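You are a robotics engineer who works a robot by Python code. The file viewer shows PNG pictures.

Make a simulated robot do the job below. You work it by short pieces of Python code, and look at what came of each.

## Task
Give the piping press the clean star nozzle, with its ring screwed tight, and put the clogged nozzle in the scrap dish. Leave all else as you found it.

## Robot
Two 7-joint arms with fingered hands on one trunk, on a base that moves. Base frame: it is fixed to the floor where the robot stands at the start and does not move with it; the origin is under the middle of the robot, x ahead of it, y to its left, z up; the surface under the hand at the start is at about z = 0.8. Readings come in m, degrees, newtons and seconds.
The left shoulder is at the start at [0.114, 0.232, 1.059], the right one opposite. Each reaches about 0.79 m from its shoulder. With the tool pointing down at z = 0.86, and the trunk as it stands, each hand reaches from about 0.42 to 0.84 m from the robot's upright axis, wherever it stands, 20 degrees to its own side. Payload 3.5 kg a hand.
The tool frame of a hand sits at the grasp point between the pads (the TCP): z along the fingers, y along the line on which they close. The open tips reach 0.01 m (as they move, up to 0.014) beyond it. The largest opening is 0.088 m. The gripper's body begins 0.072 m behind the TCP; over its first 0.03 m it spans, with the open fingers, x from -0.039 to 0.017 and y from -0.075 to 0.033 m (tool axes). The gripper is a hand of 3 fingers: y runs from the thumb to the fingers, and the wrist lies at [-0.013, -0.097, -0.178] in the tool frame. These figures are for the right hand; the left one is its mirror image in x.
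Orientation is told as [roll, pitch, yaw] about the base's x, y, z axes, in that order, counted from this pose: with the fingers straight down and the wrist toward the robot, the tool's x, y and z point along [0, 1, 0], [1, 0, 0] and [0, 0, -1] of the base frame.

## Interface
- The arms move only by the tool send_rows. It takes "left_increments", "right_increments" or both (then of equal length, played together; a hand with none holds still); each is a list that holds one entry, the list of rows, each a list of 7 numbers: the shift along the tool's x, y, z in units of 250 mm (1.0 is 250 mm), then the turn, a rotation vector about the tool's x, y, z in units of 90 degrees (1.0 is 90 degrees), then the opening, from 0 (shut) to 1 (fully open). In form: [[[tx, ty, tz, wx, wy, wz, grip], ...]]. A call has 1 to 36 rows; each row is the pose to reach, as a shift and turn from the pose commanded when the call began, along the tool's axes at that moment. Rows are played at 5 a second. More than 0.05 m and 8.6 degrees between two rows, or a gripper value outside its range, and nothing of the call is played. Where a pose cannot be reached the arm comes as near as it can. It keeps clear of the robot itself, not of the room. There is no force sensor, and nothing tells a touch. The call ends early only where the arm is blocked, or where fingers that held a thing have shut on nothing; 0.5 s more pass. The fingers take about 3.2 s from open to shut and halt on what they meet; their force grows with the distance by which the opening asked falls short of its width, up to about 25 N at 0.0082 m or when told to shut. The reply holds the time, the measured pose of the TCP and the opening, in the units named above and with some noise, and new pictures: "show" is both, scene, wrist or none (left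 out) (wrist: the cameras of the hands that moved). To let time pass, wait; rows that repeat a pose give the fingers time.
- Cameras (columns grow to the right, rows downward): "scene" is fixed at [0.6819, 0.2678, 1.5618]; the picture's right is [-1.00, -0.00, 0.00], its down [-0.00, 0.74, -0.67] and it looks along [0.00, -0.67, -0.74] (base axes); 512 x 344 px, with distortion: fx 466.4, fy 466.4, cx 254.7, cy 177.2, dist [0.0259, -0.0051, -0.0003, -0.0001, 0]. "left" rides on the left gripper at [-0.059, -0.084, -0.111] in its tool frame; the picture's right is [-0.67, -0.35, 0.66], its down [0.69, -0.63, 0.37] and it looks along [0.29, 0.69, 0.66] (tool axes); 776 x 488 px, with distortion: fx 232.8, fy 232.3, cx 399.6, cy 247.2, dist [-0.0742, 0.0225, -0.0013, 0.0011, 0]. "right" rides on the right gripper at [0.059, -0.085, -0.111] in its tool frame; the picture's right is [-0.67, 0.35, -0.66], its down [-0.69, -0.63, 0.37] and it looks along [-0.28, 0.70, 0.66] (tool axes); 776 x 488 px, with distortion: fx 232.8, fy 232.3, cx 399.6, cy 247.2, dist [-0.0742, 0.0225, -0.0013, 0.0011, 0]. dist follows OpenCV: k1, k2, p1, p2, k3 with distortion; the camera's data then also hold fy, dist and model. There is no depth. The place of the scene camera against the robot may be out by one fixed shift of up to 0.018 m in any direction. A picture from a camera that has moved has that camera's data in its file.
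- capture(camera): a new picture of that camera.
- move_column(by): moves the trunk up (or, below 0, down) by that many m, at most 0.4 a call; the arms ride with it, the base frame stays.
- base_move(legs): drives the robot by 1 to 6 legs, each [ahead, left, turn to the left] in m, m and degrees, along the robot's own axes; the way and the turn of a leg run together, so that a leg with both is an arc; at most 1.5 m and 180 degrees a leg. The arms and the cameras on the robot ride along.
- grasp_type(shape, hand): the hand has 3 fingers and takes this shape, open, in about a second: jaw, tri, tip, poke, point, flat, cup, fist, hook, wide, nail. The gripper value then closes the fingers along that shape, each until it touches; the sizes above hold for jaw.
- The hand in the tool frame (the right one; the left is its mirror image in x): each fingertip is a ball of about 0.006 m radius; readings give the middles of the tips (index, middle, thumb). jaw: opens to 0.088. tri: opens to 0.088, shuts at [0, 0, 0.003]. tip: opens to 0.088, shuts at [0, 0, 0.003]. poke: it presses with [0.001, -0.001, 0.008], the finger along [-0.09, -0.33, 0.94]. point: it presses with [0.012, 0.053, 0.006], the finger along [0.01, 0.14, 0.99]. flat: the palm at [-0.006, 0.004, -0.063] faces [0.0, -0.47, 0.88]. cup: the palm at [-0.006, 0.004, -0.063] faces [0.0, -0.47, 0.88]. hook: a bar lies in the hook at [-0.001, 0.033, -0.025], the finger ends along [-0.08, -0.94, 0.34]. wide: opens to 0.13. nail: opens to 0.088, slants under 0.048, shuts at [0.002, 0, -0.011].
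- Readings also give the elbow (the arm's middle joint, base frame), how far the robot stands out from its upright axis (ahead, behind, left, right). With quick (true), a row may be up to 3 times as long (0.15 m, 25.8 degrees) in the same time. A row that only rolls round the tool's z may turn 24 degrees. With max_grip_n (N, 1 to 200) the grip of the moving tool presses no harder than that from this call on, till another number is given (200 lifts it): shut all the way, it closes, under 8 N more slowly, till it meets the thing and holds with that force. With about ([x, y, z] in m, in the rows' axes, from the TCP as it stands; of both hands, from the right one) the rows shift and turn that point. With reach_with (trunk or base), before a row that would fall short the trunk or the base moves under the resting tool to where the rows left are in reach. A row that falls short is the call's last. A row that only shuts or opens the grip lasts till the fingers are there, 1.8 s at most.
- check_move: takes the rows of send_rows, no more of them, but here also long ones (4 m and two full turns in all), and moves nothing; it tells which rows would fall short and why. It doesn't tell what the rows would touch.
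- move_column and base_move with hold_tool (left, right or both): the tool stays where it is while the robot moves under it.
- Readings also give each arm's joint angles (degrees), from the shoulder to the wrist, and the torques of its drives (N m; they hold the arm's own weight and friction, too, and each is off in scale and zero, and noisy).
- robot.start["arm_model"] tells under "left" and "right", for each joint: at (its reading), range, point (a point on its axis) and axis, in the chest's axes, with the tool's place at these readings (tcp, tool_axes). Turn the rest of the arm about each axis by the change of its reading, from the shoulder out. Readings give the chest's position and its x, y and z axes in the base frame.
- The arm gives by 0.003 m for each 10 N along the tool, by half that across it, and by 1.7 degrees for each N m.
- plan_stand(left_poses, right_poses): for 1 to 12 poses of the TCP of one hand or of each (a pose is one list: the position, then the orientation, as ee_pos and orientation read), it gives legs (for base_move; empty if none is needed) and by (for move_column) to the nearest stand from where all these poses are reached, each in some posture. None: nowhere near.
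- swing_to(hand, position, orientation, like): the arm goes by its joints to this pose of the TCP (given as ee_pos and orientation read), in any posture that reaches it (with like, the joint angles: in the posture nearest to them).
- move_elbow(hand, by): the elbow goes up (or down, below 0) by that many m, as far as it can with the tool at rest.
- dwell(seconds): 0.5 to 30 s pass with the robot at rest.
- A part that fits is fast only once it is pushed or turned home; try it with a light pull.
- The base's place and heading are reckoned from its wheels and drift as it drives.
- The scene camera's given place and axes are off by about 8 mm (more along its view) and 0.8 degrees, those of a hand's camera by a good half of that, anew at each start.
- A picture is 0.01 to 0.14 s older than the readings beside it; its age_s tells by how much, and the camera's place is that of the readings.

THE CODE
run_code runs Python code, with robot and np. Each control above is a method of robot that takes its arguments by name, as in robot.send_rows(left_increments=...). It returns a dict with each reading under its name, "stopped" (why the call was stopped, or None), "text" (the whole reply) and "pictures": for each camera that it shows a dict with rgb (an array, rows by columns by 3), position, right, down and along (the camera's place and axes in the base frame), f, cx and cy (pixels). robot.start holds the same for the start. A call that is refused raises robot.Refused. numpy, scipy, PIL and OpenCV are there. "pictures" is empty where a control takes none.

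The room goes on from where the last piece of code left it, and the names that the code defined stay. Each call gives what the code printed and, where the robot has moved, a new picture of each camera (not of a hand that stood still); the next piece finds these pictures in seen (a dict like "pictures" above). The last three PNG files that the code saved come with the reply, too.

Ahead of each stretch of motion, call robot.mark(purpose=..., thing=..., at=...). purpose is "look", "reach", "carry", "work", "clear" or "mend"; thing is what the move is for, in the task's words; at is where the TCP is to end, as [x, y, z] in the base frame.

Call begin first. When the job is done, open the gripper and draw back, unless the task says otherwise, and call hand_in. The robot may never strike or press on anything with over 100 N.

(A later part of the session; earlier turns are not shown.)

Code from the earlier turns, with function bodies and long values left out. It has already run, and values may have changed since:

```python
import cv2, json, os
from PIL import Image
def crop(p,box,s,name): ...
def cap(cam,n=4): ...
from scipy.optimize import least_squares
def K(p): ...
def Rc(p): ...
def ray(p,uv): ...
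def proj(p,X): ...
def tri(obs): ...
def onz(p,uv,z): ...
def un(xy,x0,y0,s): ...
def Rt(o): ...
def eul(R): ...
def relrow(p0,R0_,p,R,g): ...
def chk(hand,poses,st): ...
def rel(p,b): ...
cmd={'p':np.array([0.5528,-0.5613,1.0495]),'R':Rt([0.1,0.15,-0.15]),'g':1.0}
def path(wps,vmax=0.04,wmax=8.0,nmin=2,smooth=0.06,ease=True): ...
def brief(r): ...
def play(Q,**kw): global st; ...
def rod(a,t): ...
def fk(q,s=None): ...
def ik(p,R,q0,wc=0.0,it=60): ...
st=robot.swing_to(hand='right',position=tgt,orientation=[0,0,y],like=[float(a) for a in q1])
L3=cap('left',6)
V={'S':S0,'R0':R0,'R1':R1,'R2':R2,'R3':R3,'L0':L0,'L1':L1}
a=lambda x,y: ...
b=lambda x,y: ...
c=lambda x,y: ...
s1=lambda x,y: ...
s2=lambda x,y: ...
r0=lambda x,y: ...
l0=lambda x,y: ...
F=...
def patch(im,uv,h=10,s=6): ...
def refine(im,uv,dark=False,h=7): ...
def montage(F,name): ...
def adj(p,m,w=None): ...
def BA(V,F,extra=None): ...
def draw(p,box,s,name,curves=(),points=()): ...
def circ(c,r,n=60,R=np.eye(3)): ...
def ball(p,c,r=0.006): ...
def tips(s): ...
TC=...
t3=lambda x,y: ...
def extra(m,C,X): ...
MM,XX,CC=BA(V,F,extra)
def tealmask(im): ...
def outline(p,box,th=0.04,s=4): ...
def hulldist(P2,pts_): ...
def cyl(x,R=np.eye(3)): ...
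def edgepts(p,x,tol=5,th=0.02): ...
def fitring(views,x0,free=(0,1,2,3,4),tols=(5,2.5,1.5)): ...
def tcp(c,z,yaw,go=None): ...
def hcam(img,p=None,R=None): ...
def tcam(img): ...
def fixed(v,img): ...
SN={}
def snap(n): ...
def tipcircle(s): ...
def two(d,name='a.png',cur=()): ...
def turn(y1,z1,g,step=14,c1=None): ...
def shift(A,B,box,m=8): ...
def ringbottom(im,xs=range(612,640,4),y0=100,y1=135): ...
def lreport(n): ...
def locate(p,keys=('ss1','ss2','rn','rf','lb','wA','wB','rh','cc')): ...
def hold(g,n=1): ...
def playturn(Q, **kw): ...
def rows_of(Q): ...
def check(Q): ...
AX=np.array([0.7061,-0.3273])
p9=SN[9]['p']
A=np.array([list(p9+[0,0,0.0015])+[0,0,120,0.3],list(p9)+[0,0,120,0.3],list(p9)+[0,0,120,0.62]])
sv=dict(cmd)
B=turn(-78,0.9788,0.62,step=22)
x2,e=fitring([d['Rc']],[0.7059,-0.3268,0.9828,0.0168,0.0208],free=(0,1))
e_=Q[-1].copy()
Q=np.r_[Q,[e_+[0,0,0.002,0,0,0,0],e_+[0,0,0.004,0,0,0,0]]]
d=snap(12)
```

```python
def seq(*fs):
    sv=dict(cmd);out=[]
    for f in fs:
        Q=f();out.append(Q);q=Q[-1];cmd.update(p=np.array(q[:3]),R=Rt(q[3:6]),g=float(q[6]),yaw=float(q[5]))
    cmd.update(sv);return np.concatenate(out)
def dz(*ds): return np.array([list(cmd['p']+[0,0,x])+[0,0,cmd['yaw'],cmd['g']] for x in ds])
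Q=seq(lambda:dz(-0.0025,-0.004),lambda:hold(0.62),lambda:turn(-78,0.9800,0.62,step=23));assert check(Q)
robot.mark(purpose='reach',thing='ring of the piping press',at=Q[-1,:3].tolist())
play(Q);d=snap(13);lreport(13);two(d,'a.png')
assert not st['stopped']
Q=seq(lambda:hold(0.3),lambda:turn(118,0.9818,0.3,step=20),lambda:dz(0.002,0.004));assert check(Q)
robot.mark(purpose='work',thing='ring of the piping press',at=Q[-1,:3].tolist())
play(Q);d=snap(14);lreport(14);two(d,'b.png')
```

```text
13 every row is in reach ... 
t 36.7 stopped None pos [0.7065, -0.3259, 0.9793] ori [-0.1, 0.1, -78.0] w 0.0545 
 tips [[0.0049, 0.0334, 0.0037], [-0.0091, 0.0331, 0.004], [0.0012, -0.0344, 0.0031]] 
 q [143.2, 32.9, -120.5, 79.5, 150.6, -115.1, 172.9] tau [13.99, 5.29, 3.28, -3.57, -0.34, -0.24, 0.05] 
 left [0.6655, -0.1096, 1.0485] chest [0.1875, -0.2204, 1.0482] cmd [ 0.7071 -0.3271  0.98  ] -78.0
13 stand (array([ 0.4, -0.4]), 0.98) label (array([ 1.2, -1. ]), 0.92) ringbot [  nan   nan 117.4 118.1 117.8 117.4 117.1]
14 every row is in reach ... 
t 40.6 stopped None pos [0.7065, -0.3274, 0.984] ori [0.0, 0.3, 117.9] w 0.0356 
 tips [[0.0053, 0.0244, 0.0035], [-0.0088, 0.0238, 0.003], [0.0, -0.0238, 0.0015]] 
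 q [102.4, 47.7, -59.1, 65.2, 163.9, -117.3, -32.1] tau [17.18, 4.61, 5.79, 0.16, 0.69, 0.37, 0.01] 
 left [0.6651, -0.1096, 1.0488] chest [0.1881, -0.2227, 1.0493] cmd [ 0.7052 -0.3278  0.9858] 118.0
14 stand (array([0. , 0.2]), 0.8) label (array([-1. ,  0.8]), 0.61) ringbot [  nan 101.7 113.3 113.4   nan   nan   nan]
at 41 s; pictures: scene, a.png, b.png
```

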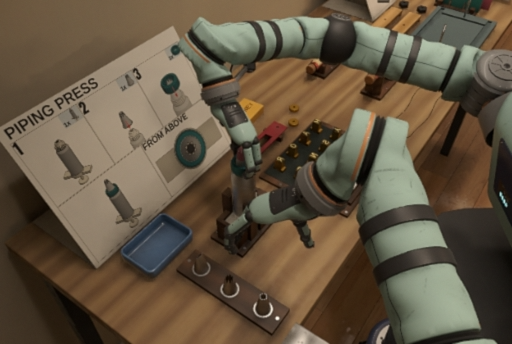

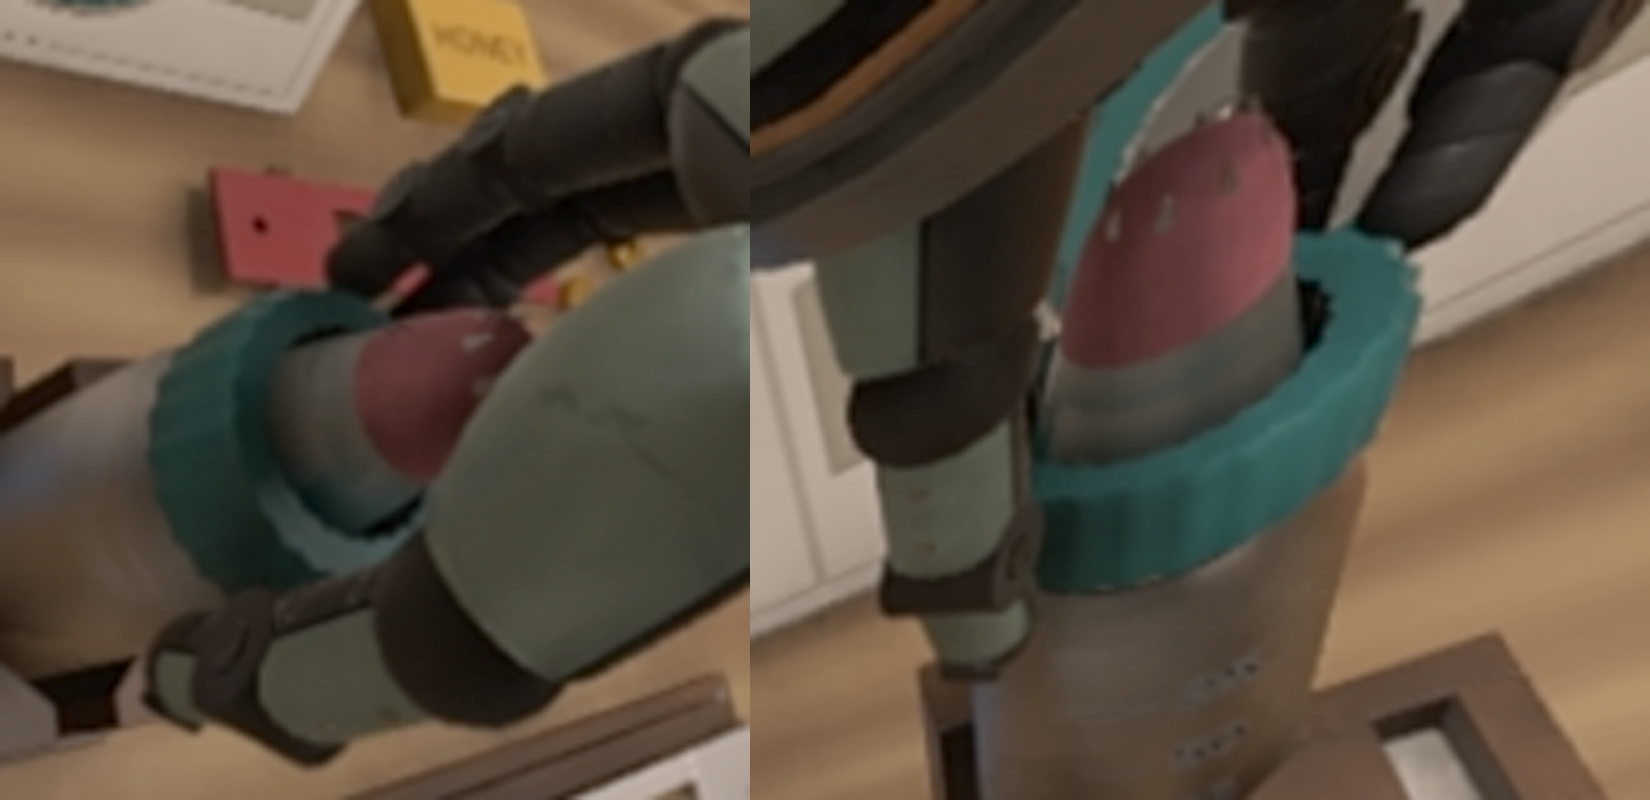

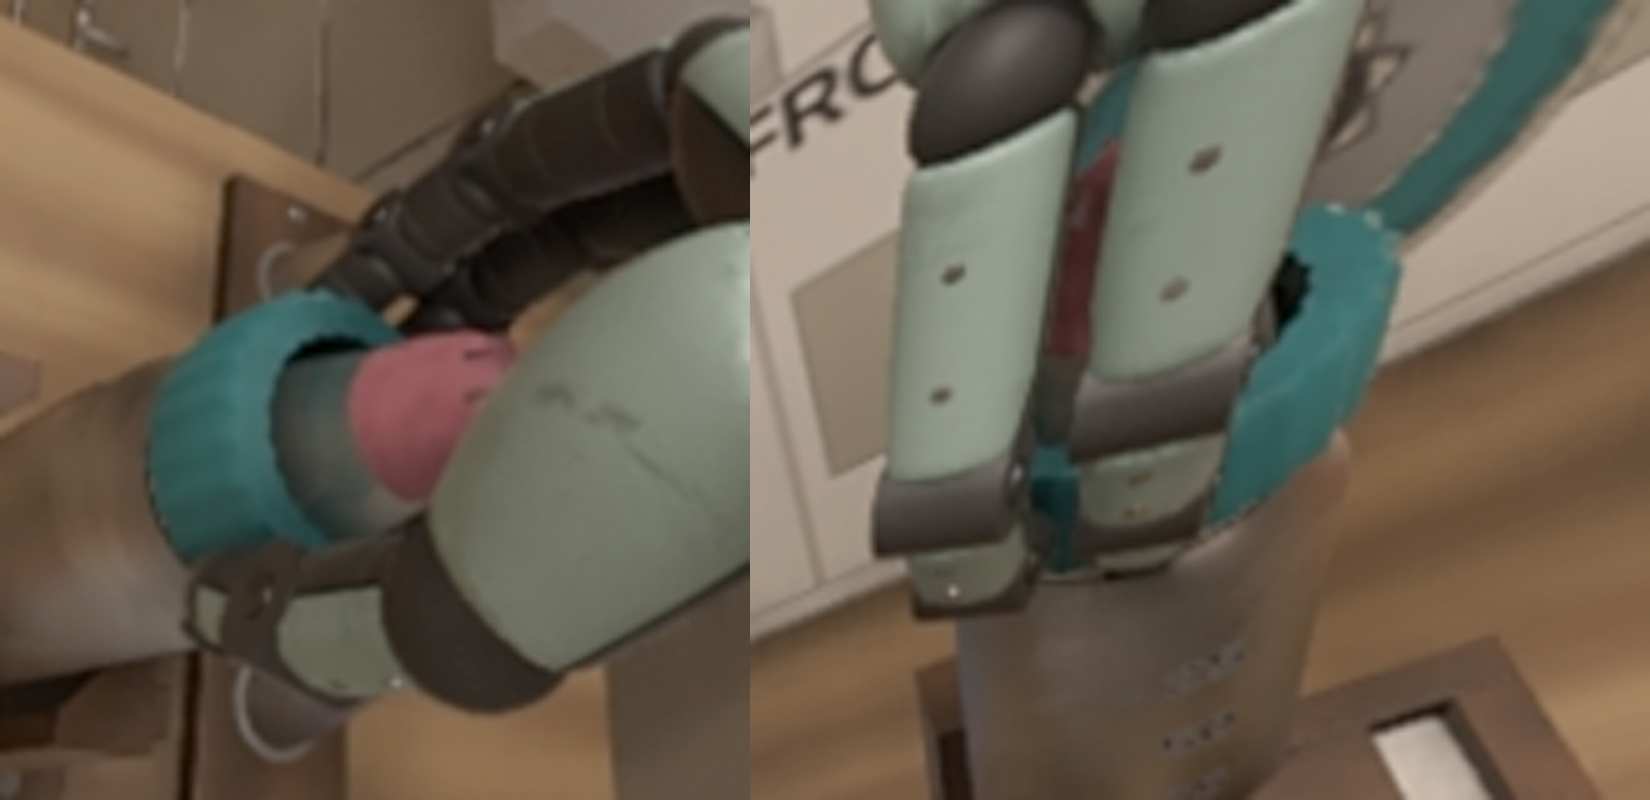

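```python
e1=XX['BR']-XX['BL'];W_=np.linalg.norm(e1);e1/=W_;e2=XX['TR']-XX['BR'];H_=np.linalg.norm(e2);e2/=H_;print(W_,H_,e1@e2)
def rect(p,u0,u1,v0,v1,res=0.00015):
    us=np.arange(u0,u1,res);vs=np.arange(v1,v0,-res);U,Vv=np.meshgrid(us,vs)
    X=XX['BL']+U.reshape(-1,1)*e1+Vv.reshape(-1,1)*e2
    Xc=(X-p['position'])@Rc(p);x=Xc[:,0]/Xc[:,2];y=Xc[:,1]/Xc[:,2];k1,k2,p1,p2,_=p['dist'];r2=x*x+y*y;f=1+k1*r2+k2*r2*r2
    mx=(p['f']*(x*f+2*p1*x*y+p2*(r2+2*x*x))+p['cx']).reshape(U.shape).astype(np.float32);my=(p['fy']*(y*f+p1*(r2+2*y*y)+2*p2*x*y)+p['cy']).reshape(U.shape).astype(np.float32)
    return cv2.remap(p['rgb'],mx,my,cv2.INTER_CUBIC)
ims=[rect(p,0.17,0.26,0.11,0.23,0.00012) for p in (SN[4]['Rc'],SN[5]['Rc'],SN[8]['Rc'],SN[11]['Rc'],SN[13]['Rc'])]
ref=cv2.cvtColor(ims[2],cv2.COLOR_RGB2GRAY).astype(np.float32);acc=0
for im in ims:
    M=np.eye(2,3,dtype=np.float32);_,M=cv2.findTransformECC(ref[200:],cv2.cvtColor(im,cv2.COLOR_RGB2GRAY).astype(np.float32)[200:],M,cv2.MOTION_TRANSLATION)
    acc=acc+cv2.warpAffine(im,M,ref.shape[::-1],flags=cv2.INTER_LINEAR|cv2.WARP_INVERSE_MAP).astype(float)
acc/=len(ims);acc=acc+1.5*(acc-cv2.GaussianBlur(acc,(0,0),10))
Image.fromarray(np.clip((acc-50)*2,0,255).astype(np.uint8)).save('a.png')
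```

```text
0.41966497025614974 0.2988623188737582 -0.0032877259828376377
at 41 s; pictures: a.png
```

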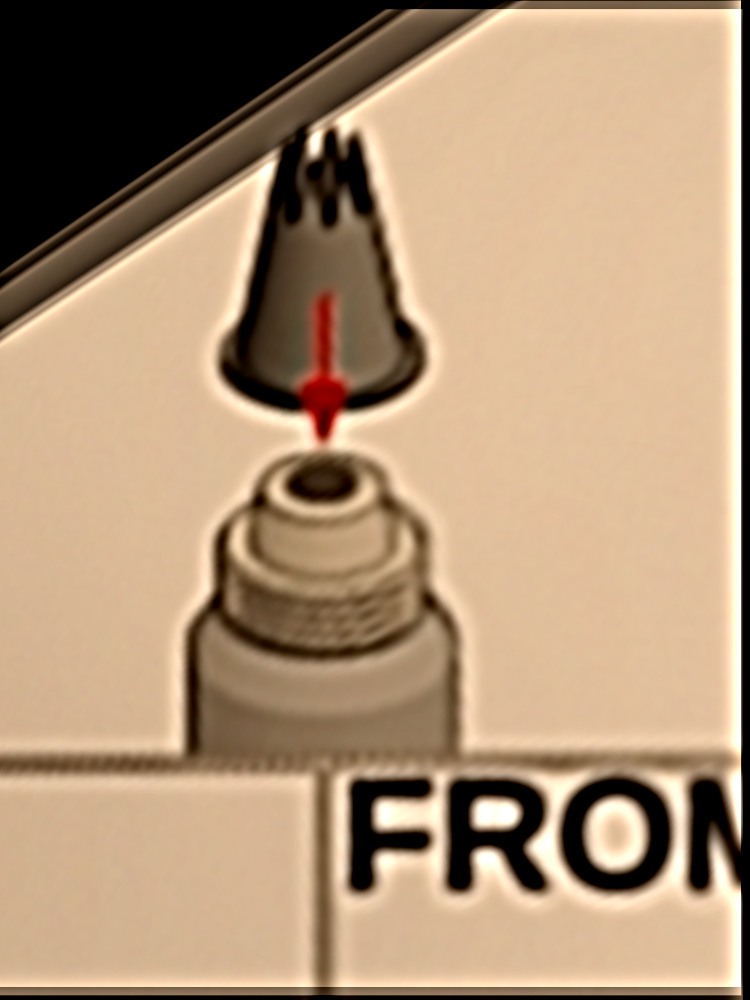

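```python
def lreport(n):
    B=SN[n]['L']['rgb'];A=L3['rgb']
    print(n,'stand',shift(A,B,(690,195,735,222)),'wing',shift(A,B,(686,144,703,156),m=6),'label',shift(A,B,(640,130,664,156),m=6),'ringbot',ringbottom(B))
Q=seq(lambda:dz(-0.0025,-0.004),lambda:hold(0.62),lambda:turn(-78,0.9816,0.62,step=23));assert check(Q)
robot.mark(purpose='reach',thing='ring of the piping press',at=Q[-1,:3].tolist())
play(Q);d=snap(15);lreport(15);two(d,'a.png')
assert not st['stopped']
Q=seq(lambda:hold(0.3),lambda:turn(116,0.9834,0.3,step=20),lambda:dz(0.002,0.004));assert check(Q)
robot.mark(purpose='work',thing='ring of the piping press',at=Q[-1,:3].tolist())
play(Q);d=snap(16);lreport(16);two(d,'b.png')
```

```text
13 every row is in reach ... 
t 44.5 stopped None pos [0.7057, -0.3264, 0.9812] ori [0.0, 0.1, -78.0] w 0.0545 
 tips [[0.0059, 0.033, 0.0028], [-0.0094, 0.0327, 0.0044], [0.0004, -0.0337, 0.0032]] 
 q [143.0, 33.2, -119.9, 79.4, 150.6, -115.8, 173.4] tau [13.25, 4.16, 3.48, -3.31, -0.35, -0.32, -0.03] 
 left [0.6648, -0.1093, 1.0489] chest [0.1876, -0.2222, 1.0489] cmd [ 0.7071 -0.3271  0.9816] -78.0
15 stand (array([0., 0.]), 0.99) wing (array([-0.8, -0.2]), 0.99) label (array([0., 0.]), 0.94) ringbot [  nan   nan 116.6 117.4 116.7 116.4 115.4]
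14 every row is in reach ... 
t 48.3 stopped None pos [0.7042, -0.3294, 0.9883] ori [0.1, -0.1, 116.1] w 0.033 
 tips [[0.0039, 0.0229, 0.0031], [-0.0089, 0.0225, 0.0046], [0.0, -0.0262, 0.0028]] 
 q [102.5, 48.8, -59.4, 66.5, 163.3, -115.4, -31.4] tau [17.13, 5.61, 5.89, 0.27, 0.55, 0.39, 0.05] 
 left [0.6651, -0.1095, 1.0488] chest [0.1881, -0.2226, 1.0492] cmd [ 0.7052 -0.3277  0.9874] 116.0
16 stand (array([0.4, 0.2]), 0.99) wing (array([ 1.6, -2.6]), 0.86) label (array([ 2.4, -4.4]), 0.65) ringbot [ nan  nan  nan 110.  nan  nan  nan]
at 48 s; pictures: scene, a.png, b.png
```

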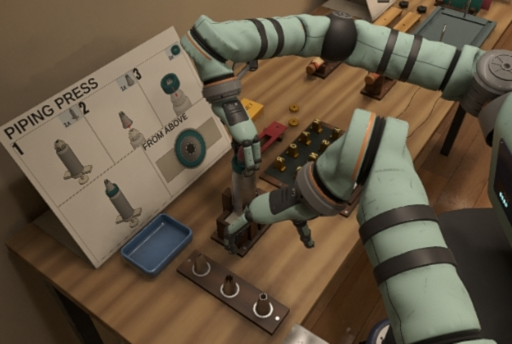

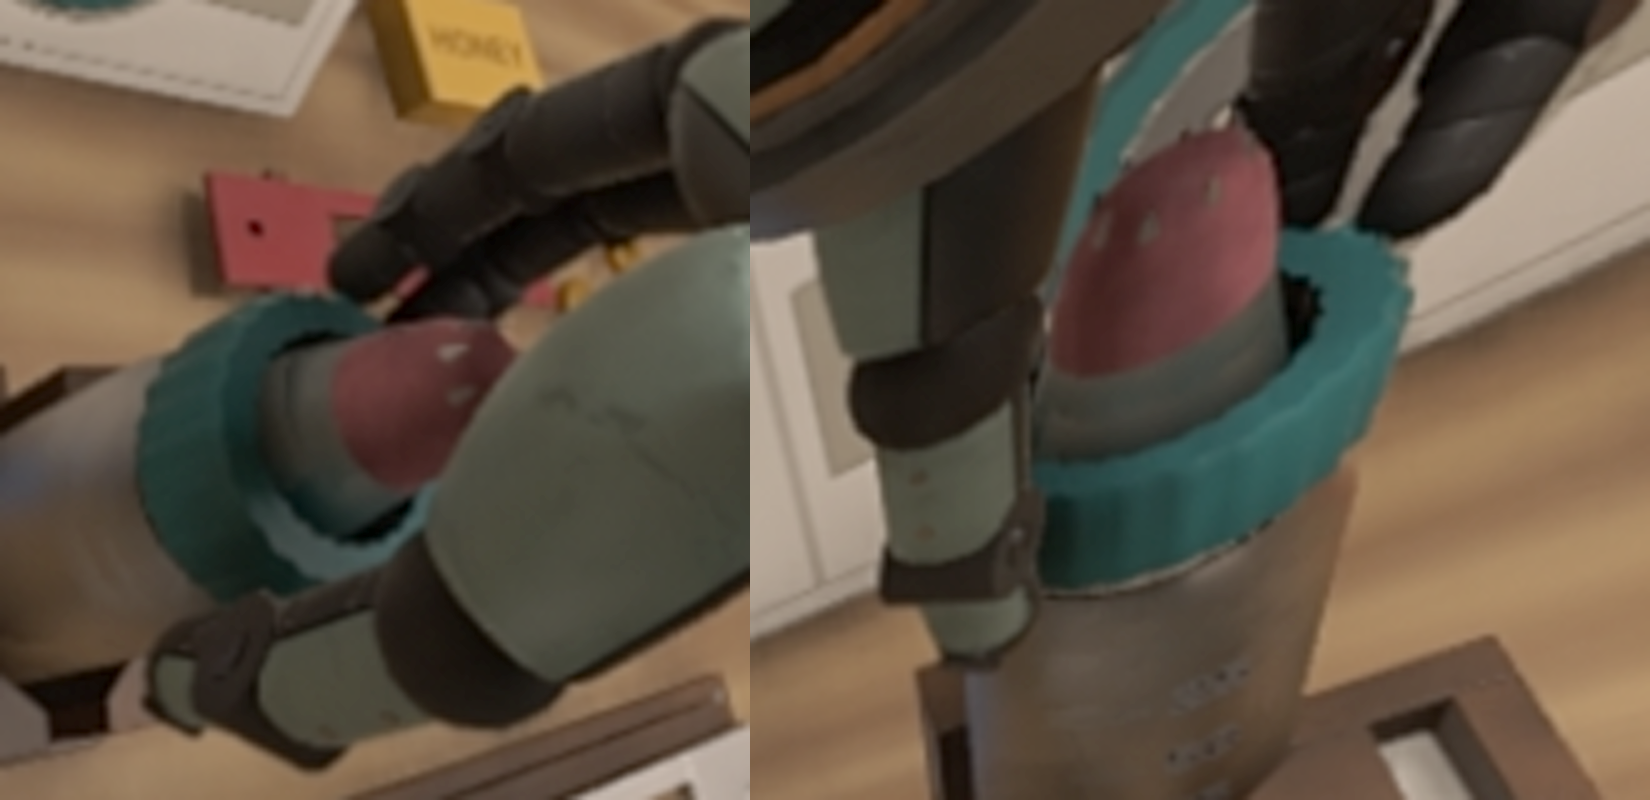

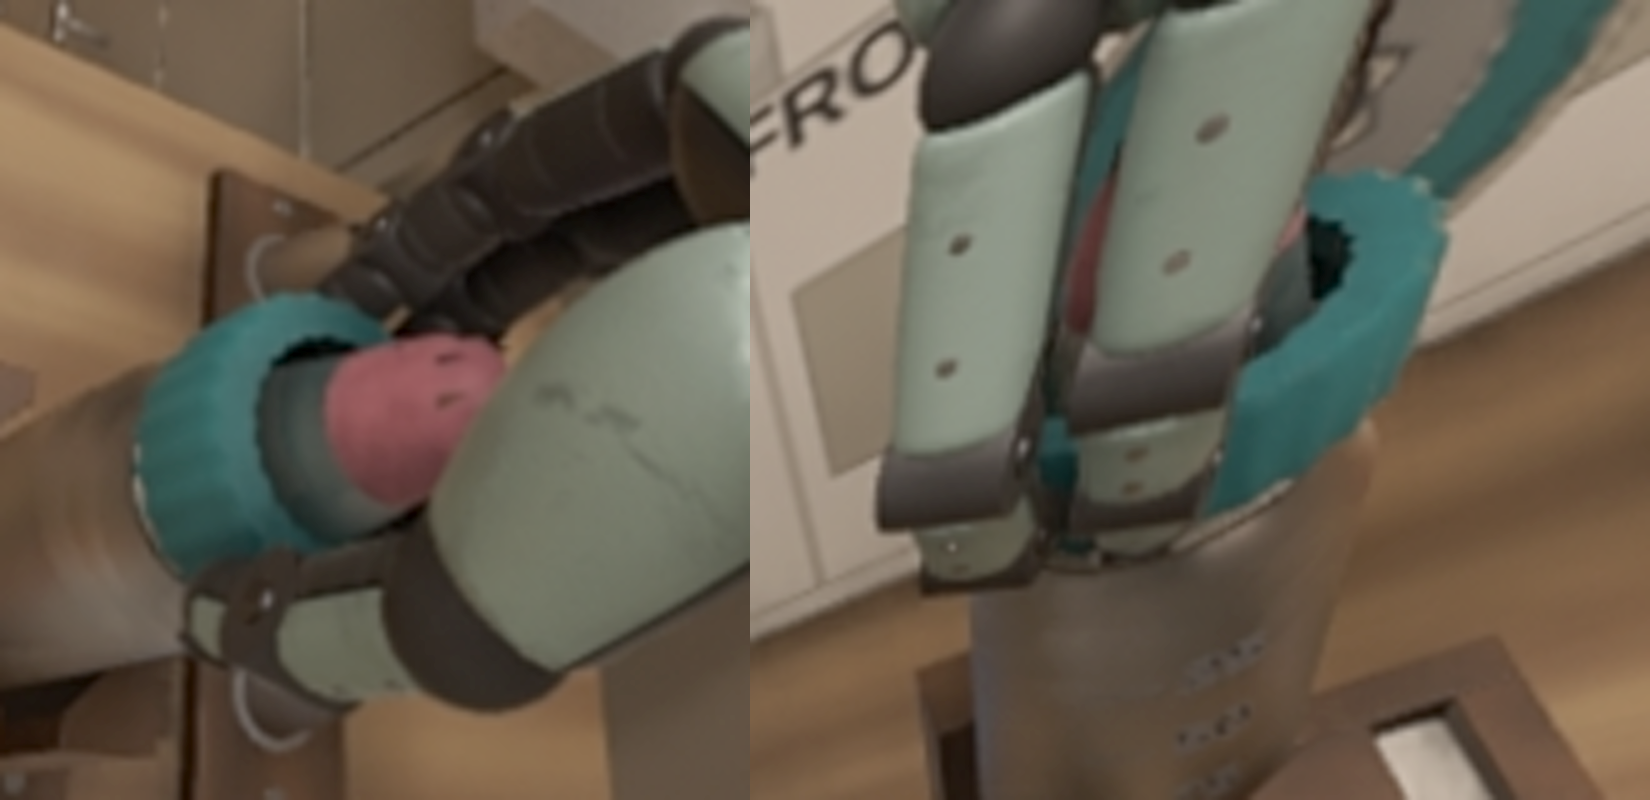

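```python
Q=seq(lambda:dz(-0.0025,-0.004),lambda:hold(0.62),lambda:turn(-78,0.9830,0.62,step=23));assert check(Q)
robot.mark(purpose='reach',thing='ring of the piping press',at=Q[-1,:3].tolist())
play(Q);d=snap(17);lreport(17);two(d,'a.png')
assert not st['stopped']
Q=seq(lambda:hold(0.3),lambda:turn(110,0.9848,0.3,step=20),lambda:dz(0.002,0.004));assert check(Q)
robot.mark(purpose='work',thing='ring of the piping press',at=Q[-1,:3].tolist())
play(Q);d=snap(18);lreport(18);two(d,'b.png')
```

```text
13 every row is in reach ... 
t 52.7 stopped None pos [0.708, -0.3263, 0.9827] ori [0.0, -0.2, -78.0] w 0.0543 
 tips [[0.0048, 0.0335, 0.0043], [-0.0101, 0.0328, 0.0038], [-0.0001, -0.034, 0.0037]] 
 q [143.1, 33.2, -119.9, 79.1, 150.6, -116.2, 173.3] tau [13.57, 4.74, 3.24, -3.5, -0.31, -0.29, -0.02] 
 left [0.666, -0.1088, 1.0476] chest [0.188, -0.2204, 1.0484] cmd [ 0.7071 -0.3271  0.983 ] -78.0
17 stand (array([0.4, 0. ]), 1.0) wing (array([ 0.8, -0.6]), 0.98) label (array([ 1.6, -0.8]), 0.87) ringbot [  nan   nan 114.7 115.1 114.5 114.3 113.7]
14 every row is in reach ... 
t 56.4 stopped None pos [0.7052, -0.3294, 0.9882] ori [0.0, 0.1, 110.1] w 0.033 
 tips [[0.0052, 0.0225, 0.0028], [-0.0098, 0.0232, 0.0041], [0.0002, -0.0249, 0.0034]] 
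 q [102.2, 51.0, -59.3, 69.8, 159.7, -109.7, -28.3] tau [15.49, 5.08, 5.25, 0.35, 0.25, 0.37, 0.04] 
 left [0.6674, -0.1104, 1.0479] chest [0.1879, -0.2212, 1.0482] cmd [ 0.7052 -0.3276  0.9888] 110.0
18 stand (array([0. , 0.2]), 0.99) wing (array([-0.4,  0. ]), 0.99) label (array([-0.4, -0.2]), 0.85) ringbot [nan nan nan nan nan nan nan]
at 56 s; pictures: scene, right, a.png, b.png
```

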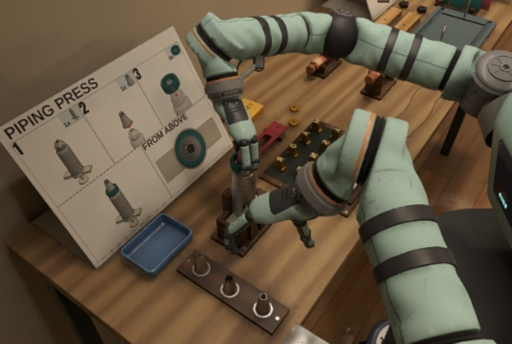

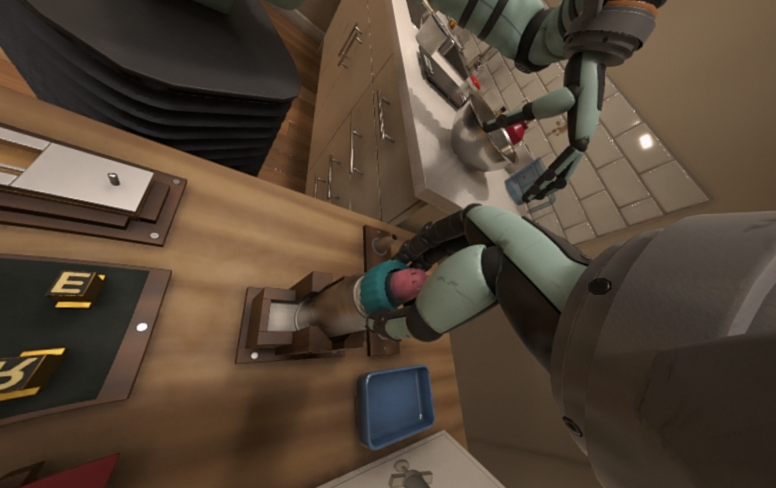

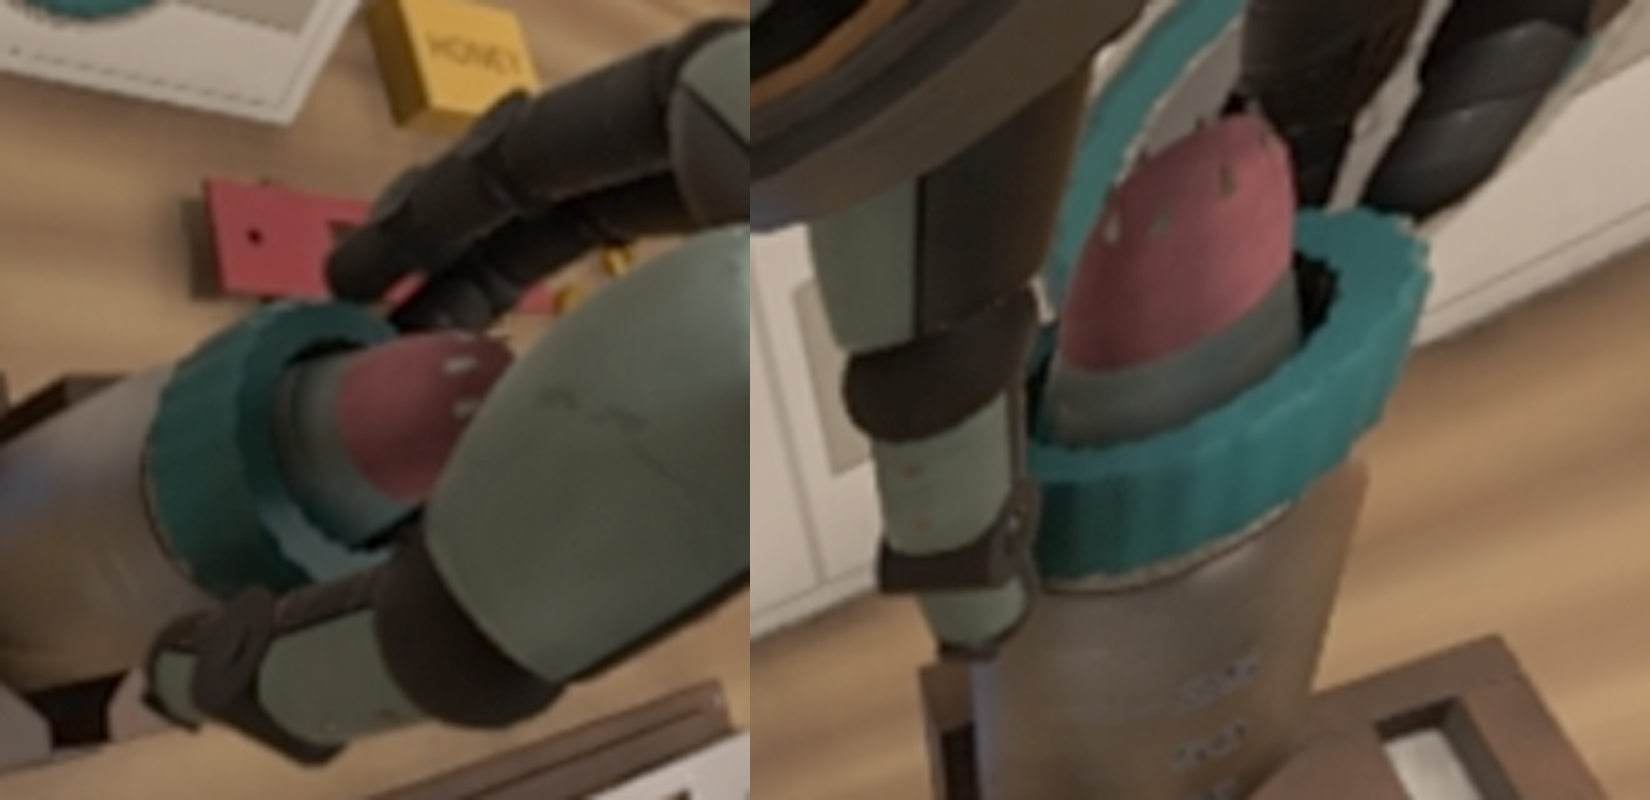

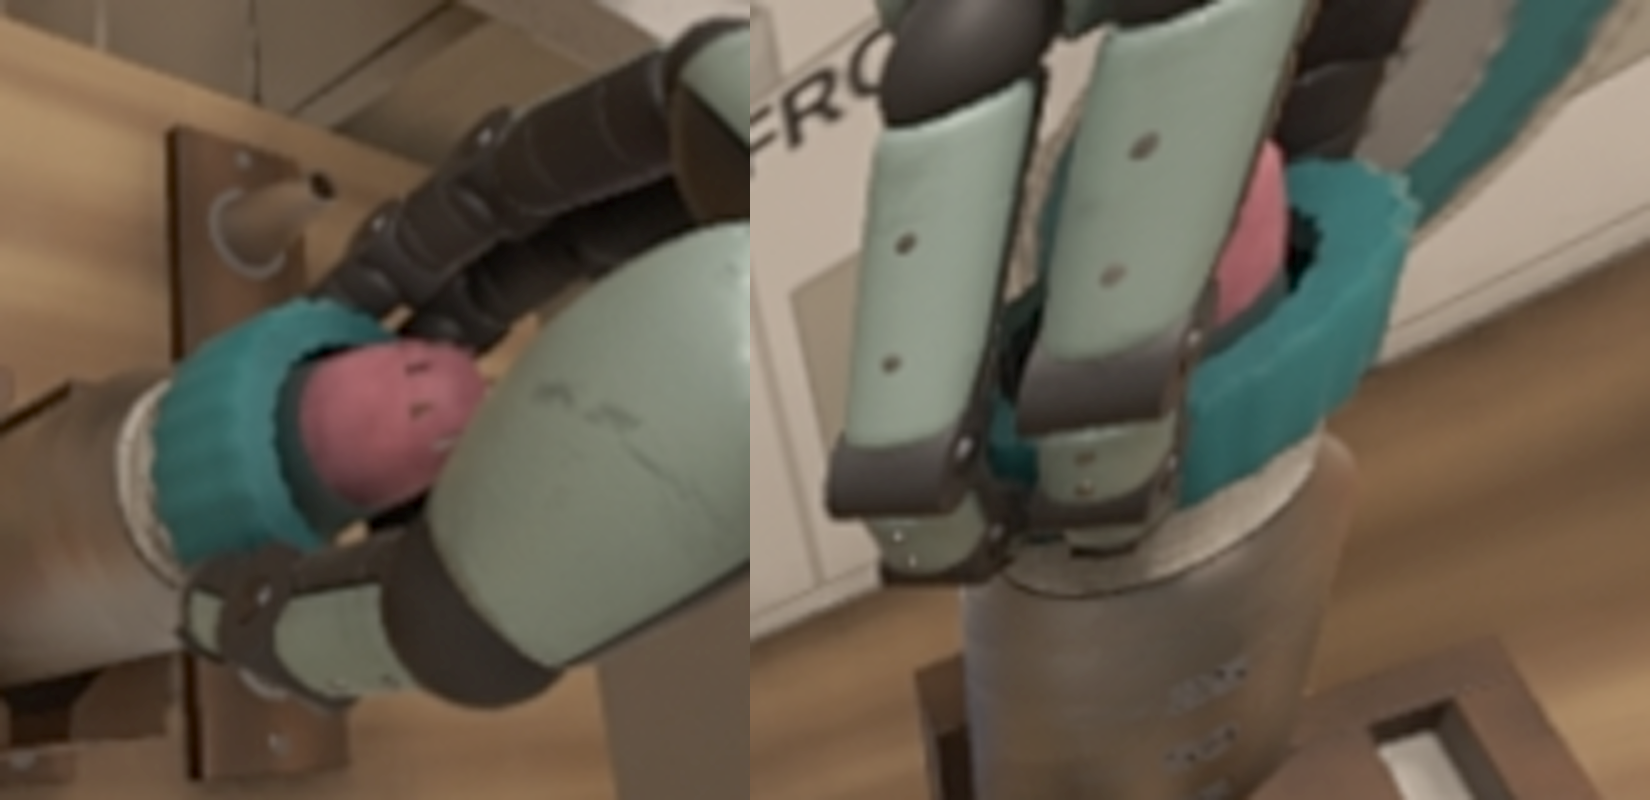

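```python
def nomcam(d):
    s=d['st'];p=np.array(s['right_ee_pos']);R=Rt(s['right_orientation']);q=dict(d['R'])
    pos=(p+R@TC['position']+q['position'])/2
    for k in('right','down','along'):q[k]=(R@TC[k]+q[k])/2
    q['position']=pos;return q
T_=[np.r_[Rt(d['st']['right_orientation']).T@(d['R']['position']-d['st']['right_ee_pos']),(Rt(d['st']['right_orientation']).T@Rc(d['R'])).T.ravel()] for d in SN.values()]
T_=np.array(T_);print(T_.mean(0),T_.std(0));m_=T_.mean(0)
TC.update(position=m_[:3],right=m_[3:6],down=m_[6:9],along=m_[9:12])
print('meas-cmd',np.mean([np.array(d['st']['right_ee_pos'])-d['p'] for d in SN.values() if d['yaw']<0],0),np.mean([np.array(d['st']['right_ee_pos'])-d['p'] for d in SN.values() if d['yaw']>0],0))
for n in (4,6,7,9,11,12,15,16,18):
    v='Rs%d'%n;V[v]=nomcam(SN[n])
    for k,uv in locate(SN[n]['Rc']).items():F[k][v]=uv
MM,XX,CC=BA(V,F,extra)
for k in XX: print(k,XX[k],{v:round(float(np.linalg.norm(proj(CC[v],XX[k])[0]-F[k][v])),1) for v in F[k] if np.linalg.norm(proj(CC[v],XX[k])[0]-F[k][v])>0.7})
draw(CC['Rs6'],(140,150,400,330),5,'a.png')
draw(CC['R3'],(60,290,280,488),5,'b.png')
draw(CC['Rs18'],(100,250,380,420),5,'c.png')
```

```text
[ 0.0588 -0.0841 -0.1112 -0.6701  0.3481 -0.6556 -0.6852 -0.6298  0.3659 -0.2855  0.6944  0.6605] [0.0009 0.0009 0.0007 0.0009 0.0013 0.001  0.001  0.0011 0.0011 0.001  0.0012 0.0013]
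meas-cmd [-0.      0.0005 -0.0006] [ 0.     -0.0009 -0.0005]
cost 43.24476150482242 179
{'S': array([-0.006 , -0.0098,  0.0127,  0.0187,  0.0057,  0.0069]), 'R': array([-0.0018,  0.0001, -0.008 , -0.0021,  0.0078,  0.0043]), 'L': array([ 0.0042, -0.0004, -0.0015, -0.014 ,  0.0038, -0.0022])} [ 0.0029 -0.0053  0.0003] 
sd R [0.0005 0.0006 0.0008 0.0026 0.0023 0.002 ]
S [ 0.0201 -0.0484 -0.0075] [-0.0201 -0.0006 -0.0112]
R0 [ 0.4209  0.0835 -0.0809] [-0.0023 -0.0145 -0.0211]
R1 [-0.3837 -0.2716  0.1046] [ 0.0562  0.0663 -0.0357]
R2 [-0.295   0.1845 -0.2706] [-0.0115  0.0122 -0.0175]
R3 [0.714  0.0444 0.2897] [-0.0335 -0.0743  0.0074]
L0 [-0.3293 -0.2205  0.1039] [-0.0869 -0.0116 -0.0085]
L1 [ 0.2614  0.1208 -0.1454] [0.0865 0.0483 0.037 ]
Rs4 [-0.3311 -0.2278  0.0386] [-0.0409  0.0558  0.0226]
Rs6 [-0.7543  0.2632 -0.2131] [0.0219 0.111  0.0253]
Rs7 [ 0.0197  0.0105 -0.5199] [-0.0296 -0.0153  0.0235]
Rs9 [ 0.1731 -0.1252  0.2069] [-0.001  -0.0382 -0.0221]
Rs11 [0.1619 0.166  0.1259] [-0.0074 -0.0486 -0.006 ]
Rs12 [-0.3749 -0.284   0.2616] [0.002  0.0688 0.0394]
Rs15 [ 0.0612 -0.3118 -0.0973] [-0.0368 -0.0229 -0.0338]
Rs16 [ 0.5763  0.3424 -0.0962] [ 0.0757 -0.1127  0.0164]
Rs18 [0.0652 0.2725 0.2776] [ 0.0327 -0.0202 -0.0534]
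ss1 [ 0.7056 -0.2705  0.8084] {}
ss2 [ 0.6517 -0.3448  0.8083] {}
rn [ 0.648  -0.1256  0.8088] {}
rf [ 0.8101 -0.2427  0.8085] {}
lb [ 0.6287 -0.4409  0.8067] {}
wA [ 0.551  -0.4014  0.8071] {}
wB [ 0.4961 -0.3613  0.8072] {}
rh [ 0.7131 -0.5037  0.8178] {}
BL [ 0.9826 -0.2301  0.8031] {'L1': 1.0}
BR [ 0.7353 -0.571   0.8023] {}
TR [ 0.855  -0.6573  1.0635] {}
cc [ 0.8256 -0.5008  0.8583] {'R3': 1.5}
rt [ 0.6724 -0.1432  0.851 ] {}
at 56 s; pictures: a.png, b.png, c.png
```

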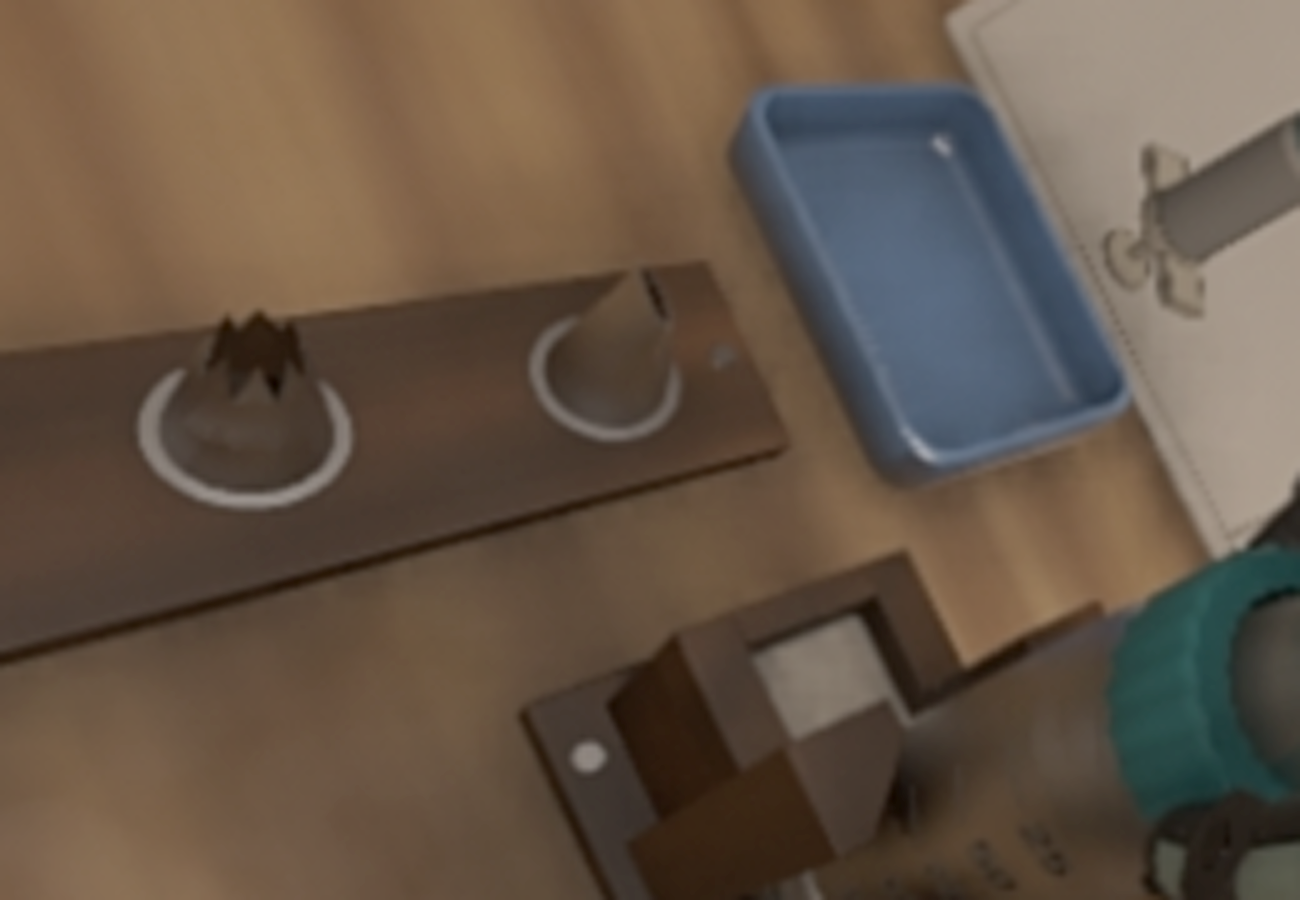

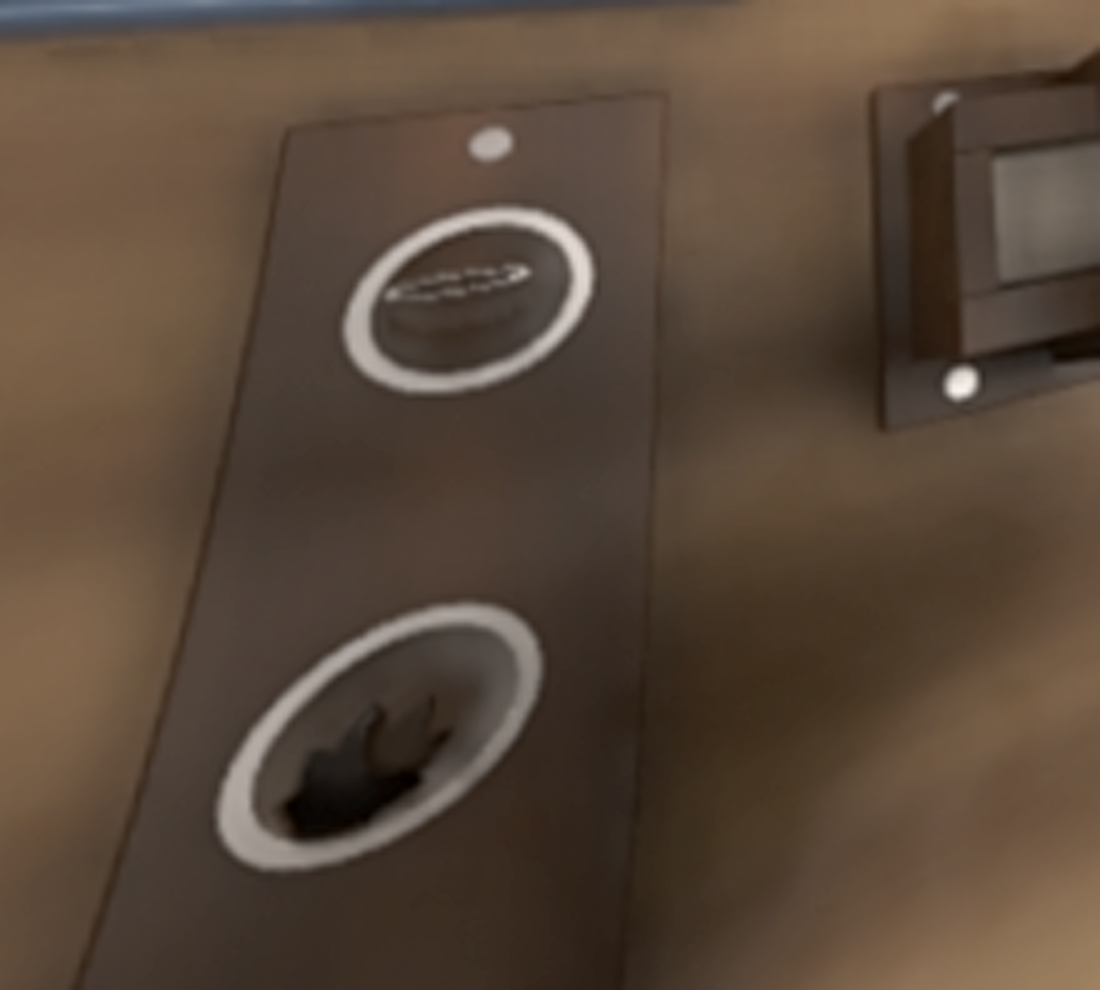

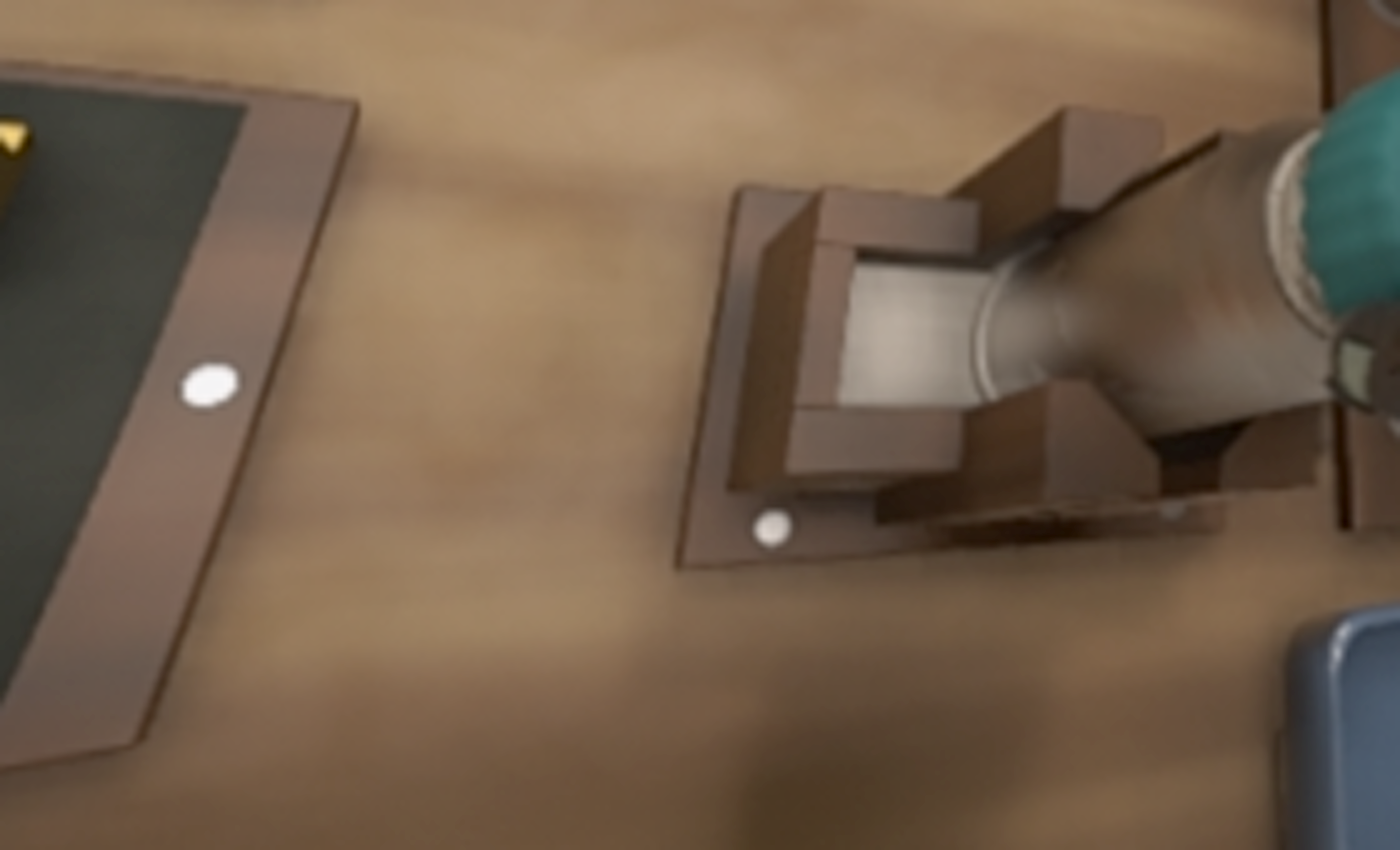

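```python
def fitcirc(P2):
    P2=np.array(P2)[:,:2];o=least_squares(lambda x:np.linalg.norm(P2-x[:2],axis=1)-x[2],list(P2.mean(0))+[0.015]);return o.x,np.abs(o.fun).max()
print(fitcirc([onz(CC['R3'],un(q,60,290,5),0.809) for q in [(217,815),(240,745),(320,660),(465,602),(542,670),(500,755),(400,835),(285,871)]]))
print(fitcirc([onz(CC['Rs6'],un(q,140,150,5),0.809) for q in [(138,430),(160,385),(175,485),(250,508),(320,485),(353,435),(335,392)]]))
dish=[tri([(CC['Rs6'],un(q,140,150,5)),(CC['S'],s1(*s)),(CC['L1'],c(*l))]) for q,s,l in [((762,92),(245,856),(75,745)),((970,90),(72,722),(62,610)),((1128,395),(322,503),(320,512)),((925,465),(488,608),(345,655))]]
print(dish);DISH=np.mean([x[0] for x in dish],0);print(DISH)
ring0,_=fitring([CC[v] for v in ['R1','R2','R3','Rs4']],[0.7059,-0.3268,0.9788,0.0168,0.0208]);print('ring at start',ring0)
xr,e=fitring([CC['Rs18'],fixed('L1',SN[18]['L'])],[0.7059,-0.3268,0.992,ring0[3],ring0[4]],free=(0,1,2));print('ring now',xr,e)
PARK=np.array([0.612,-0.262]);YP=62
Q=seq(lambda:dz(0.006,0.018,0.034),lambda:path([(tcp(AX,1.052,110),106,0.3),(tcp(PARK,1.04,80),82,0.3),(tcp(PARK,0.90,YP),YP,0.3),(tcp(PARK,0.826,YP),YP,0.3)],smooth=0.06))
print(Q[:,[0,1,2,5]]);check(Q)
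draw(CC['S'],(150,130,400,344),4,'a.png',[circ([*PARK,0.802],0.021)],[DISH])
```

```text
(array([ 0.7311, -0.1812,  0.0169]), np.float64(0.0002364737921717562))
(array([ 0.732 , -0.1813,  0.0166]), np.float64(0.00045553452993177257))
[(array([ 0.8752, -0.2088,  0.8229]), array([0.0036, 0.0005, 0.0036])), (array([ 0.934 , -0.2525,  0.8275]), array([0.0017, 0.0018, 0.0006])), (array([ 0.8687, -0.3427,  0.8251]), array([0.0017, 0.0008, 0.0024])), (array([ 0.8091, -0.2998,  0.8219]), array([0.0006, 0.0018, 0.0015]))]
[ 0.8718 -0.2759  0.8244]
ring at start [ 0.7052 -0.327   0.9771  0.0161  0.021 ]
ring now [ 0.7077 -0.3277  0.9915  0.0161  0.021 ] 0.5040554293769901
[[  0.7052  -0.3276   0.9948 110.    ]
 [  0.7052  -0.3276   1.0068 110.    ]
 [  0.7052  -0.3276   1.0228 110.    ]
 [  0.7018  -0.3253   1.0367 107.1619]
 [  0.6831  -0.3122   1.0481 100.5355]
 [  0.6547  -0.2923   1.0455  93.1199]
 [  0.6272  -0.2731   1.0396  85.7711]
 [  0.6128  -0.263    1.0187  79.3723]
 [  0.6111  -0.2617   0.9832  73.8963]
 [  0.6111  -0.2616   0.9458  68.5654]
 [  0.6111  -0.2616   0.9084  63.9317]
 [  0.6111  -0.2615   0.8709  62.1321]
 [  0.6111  -0.2615   0.841   62.0031]
 [  0.6111  -0.2615   0.826   62.    ]]
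14 every row is in reach ...
at 56 s; pictures: scene, a.png
```

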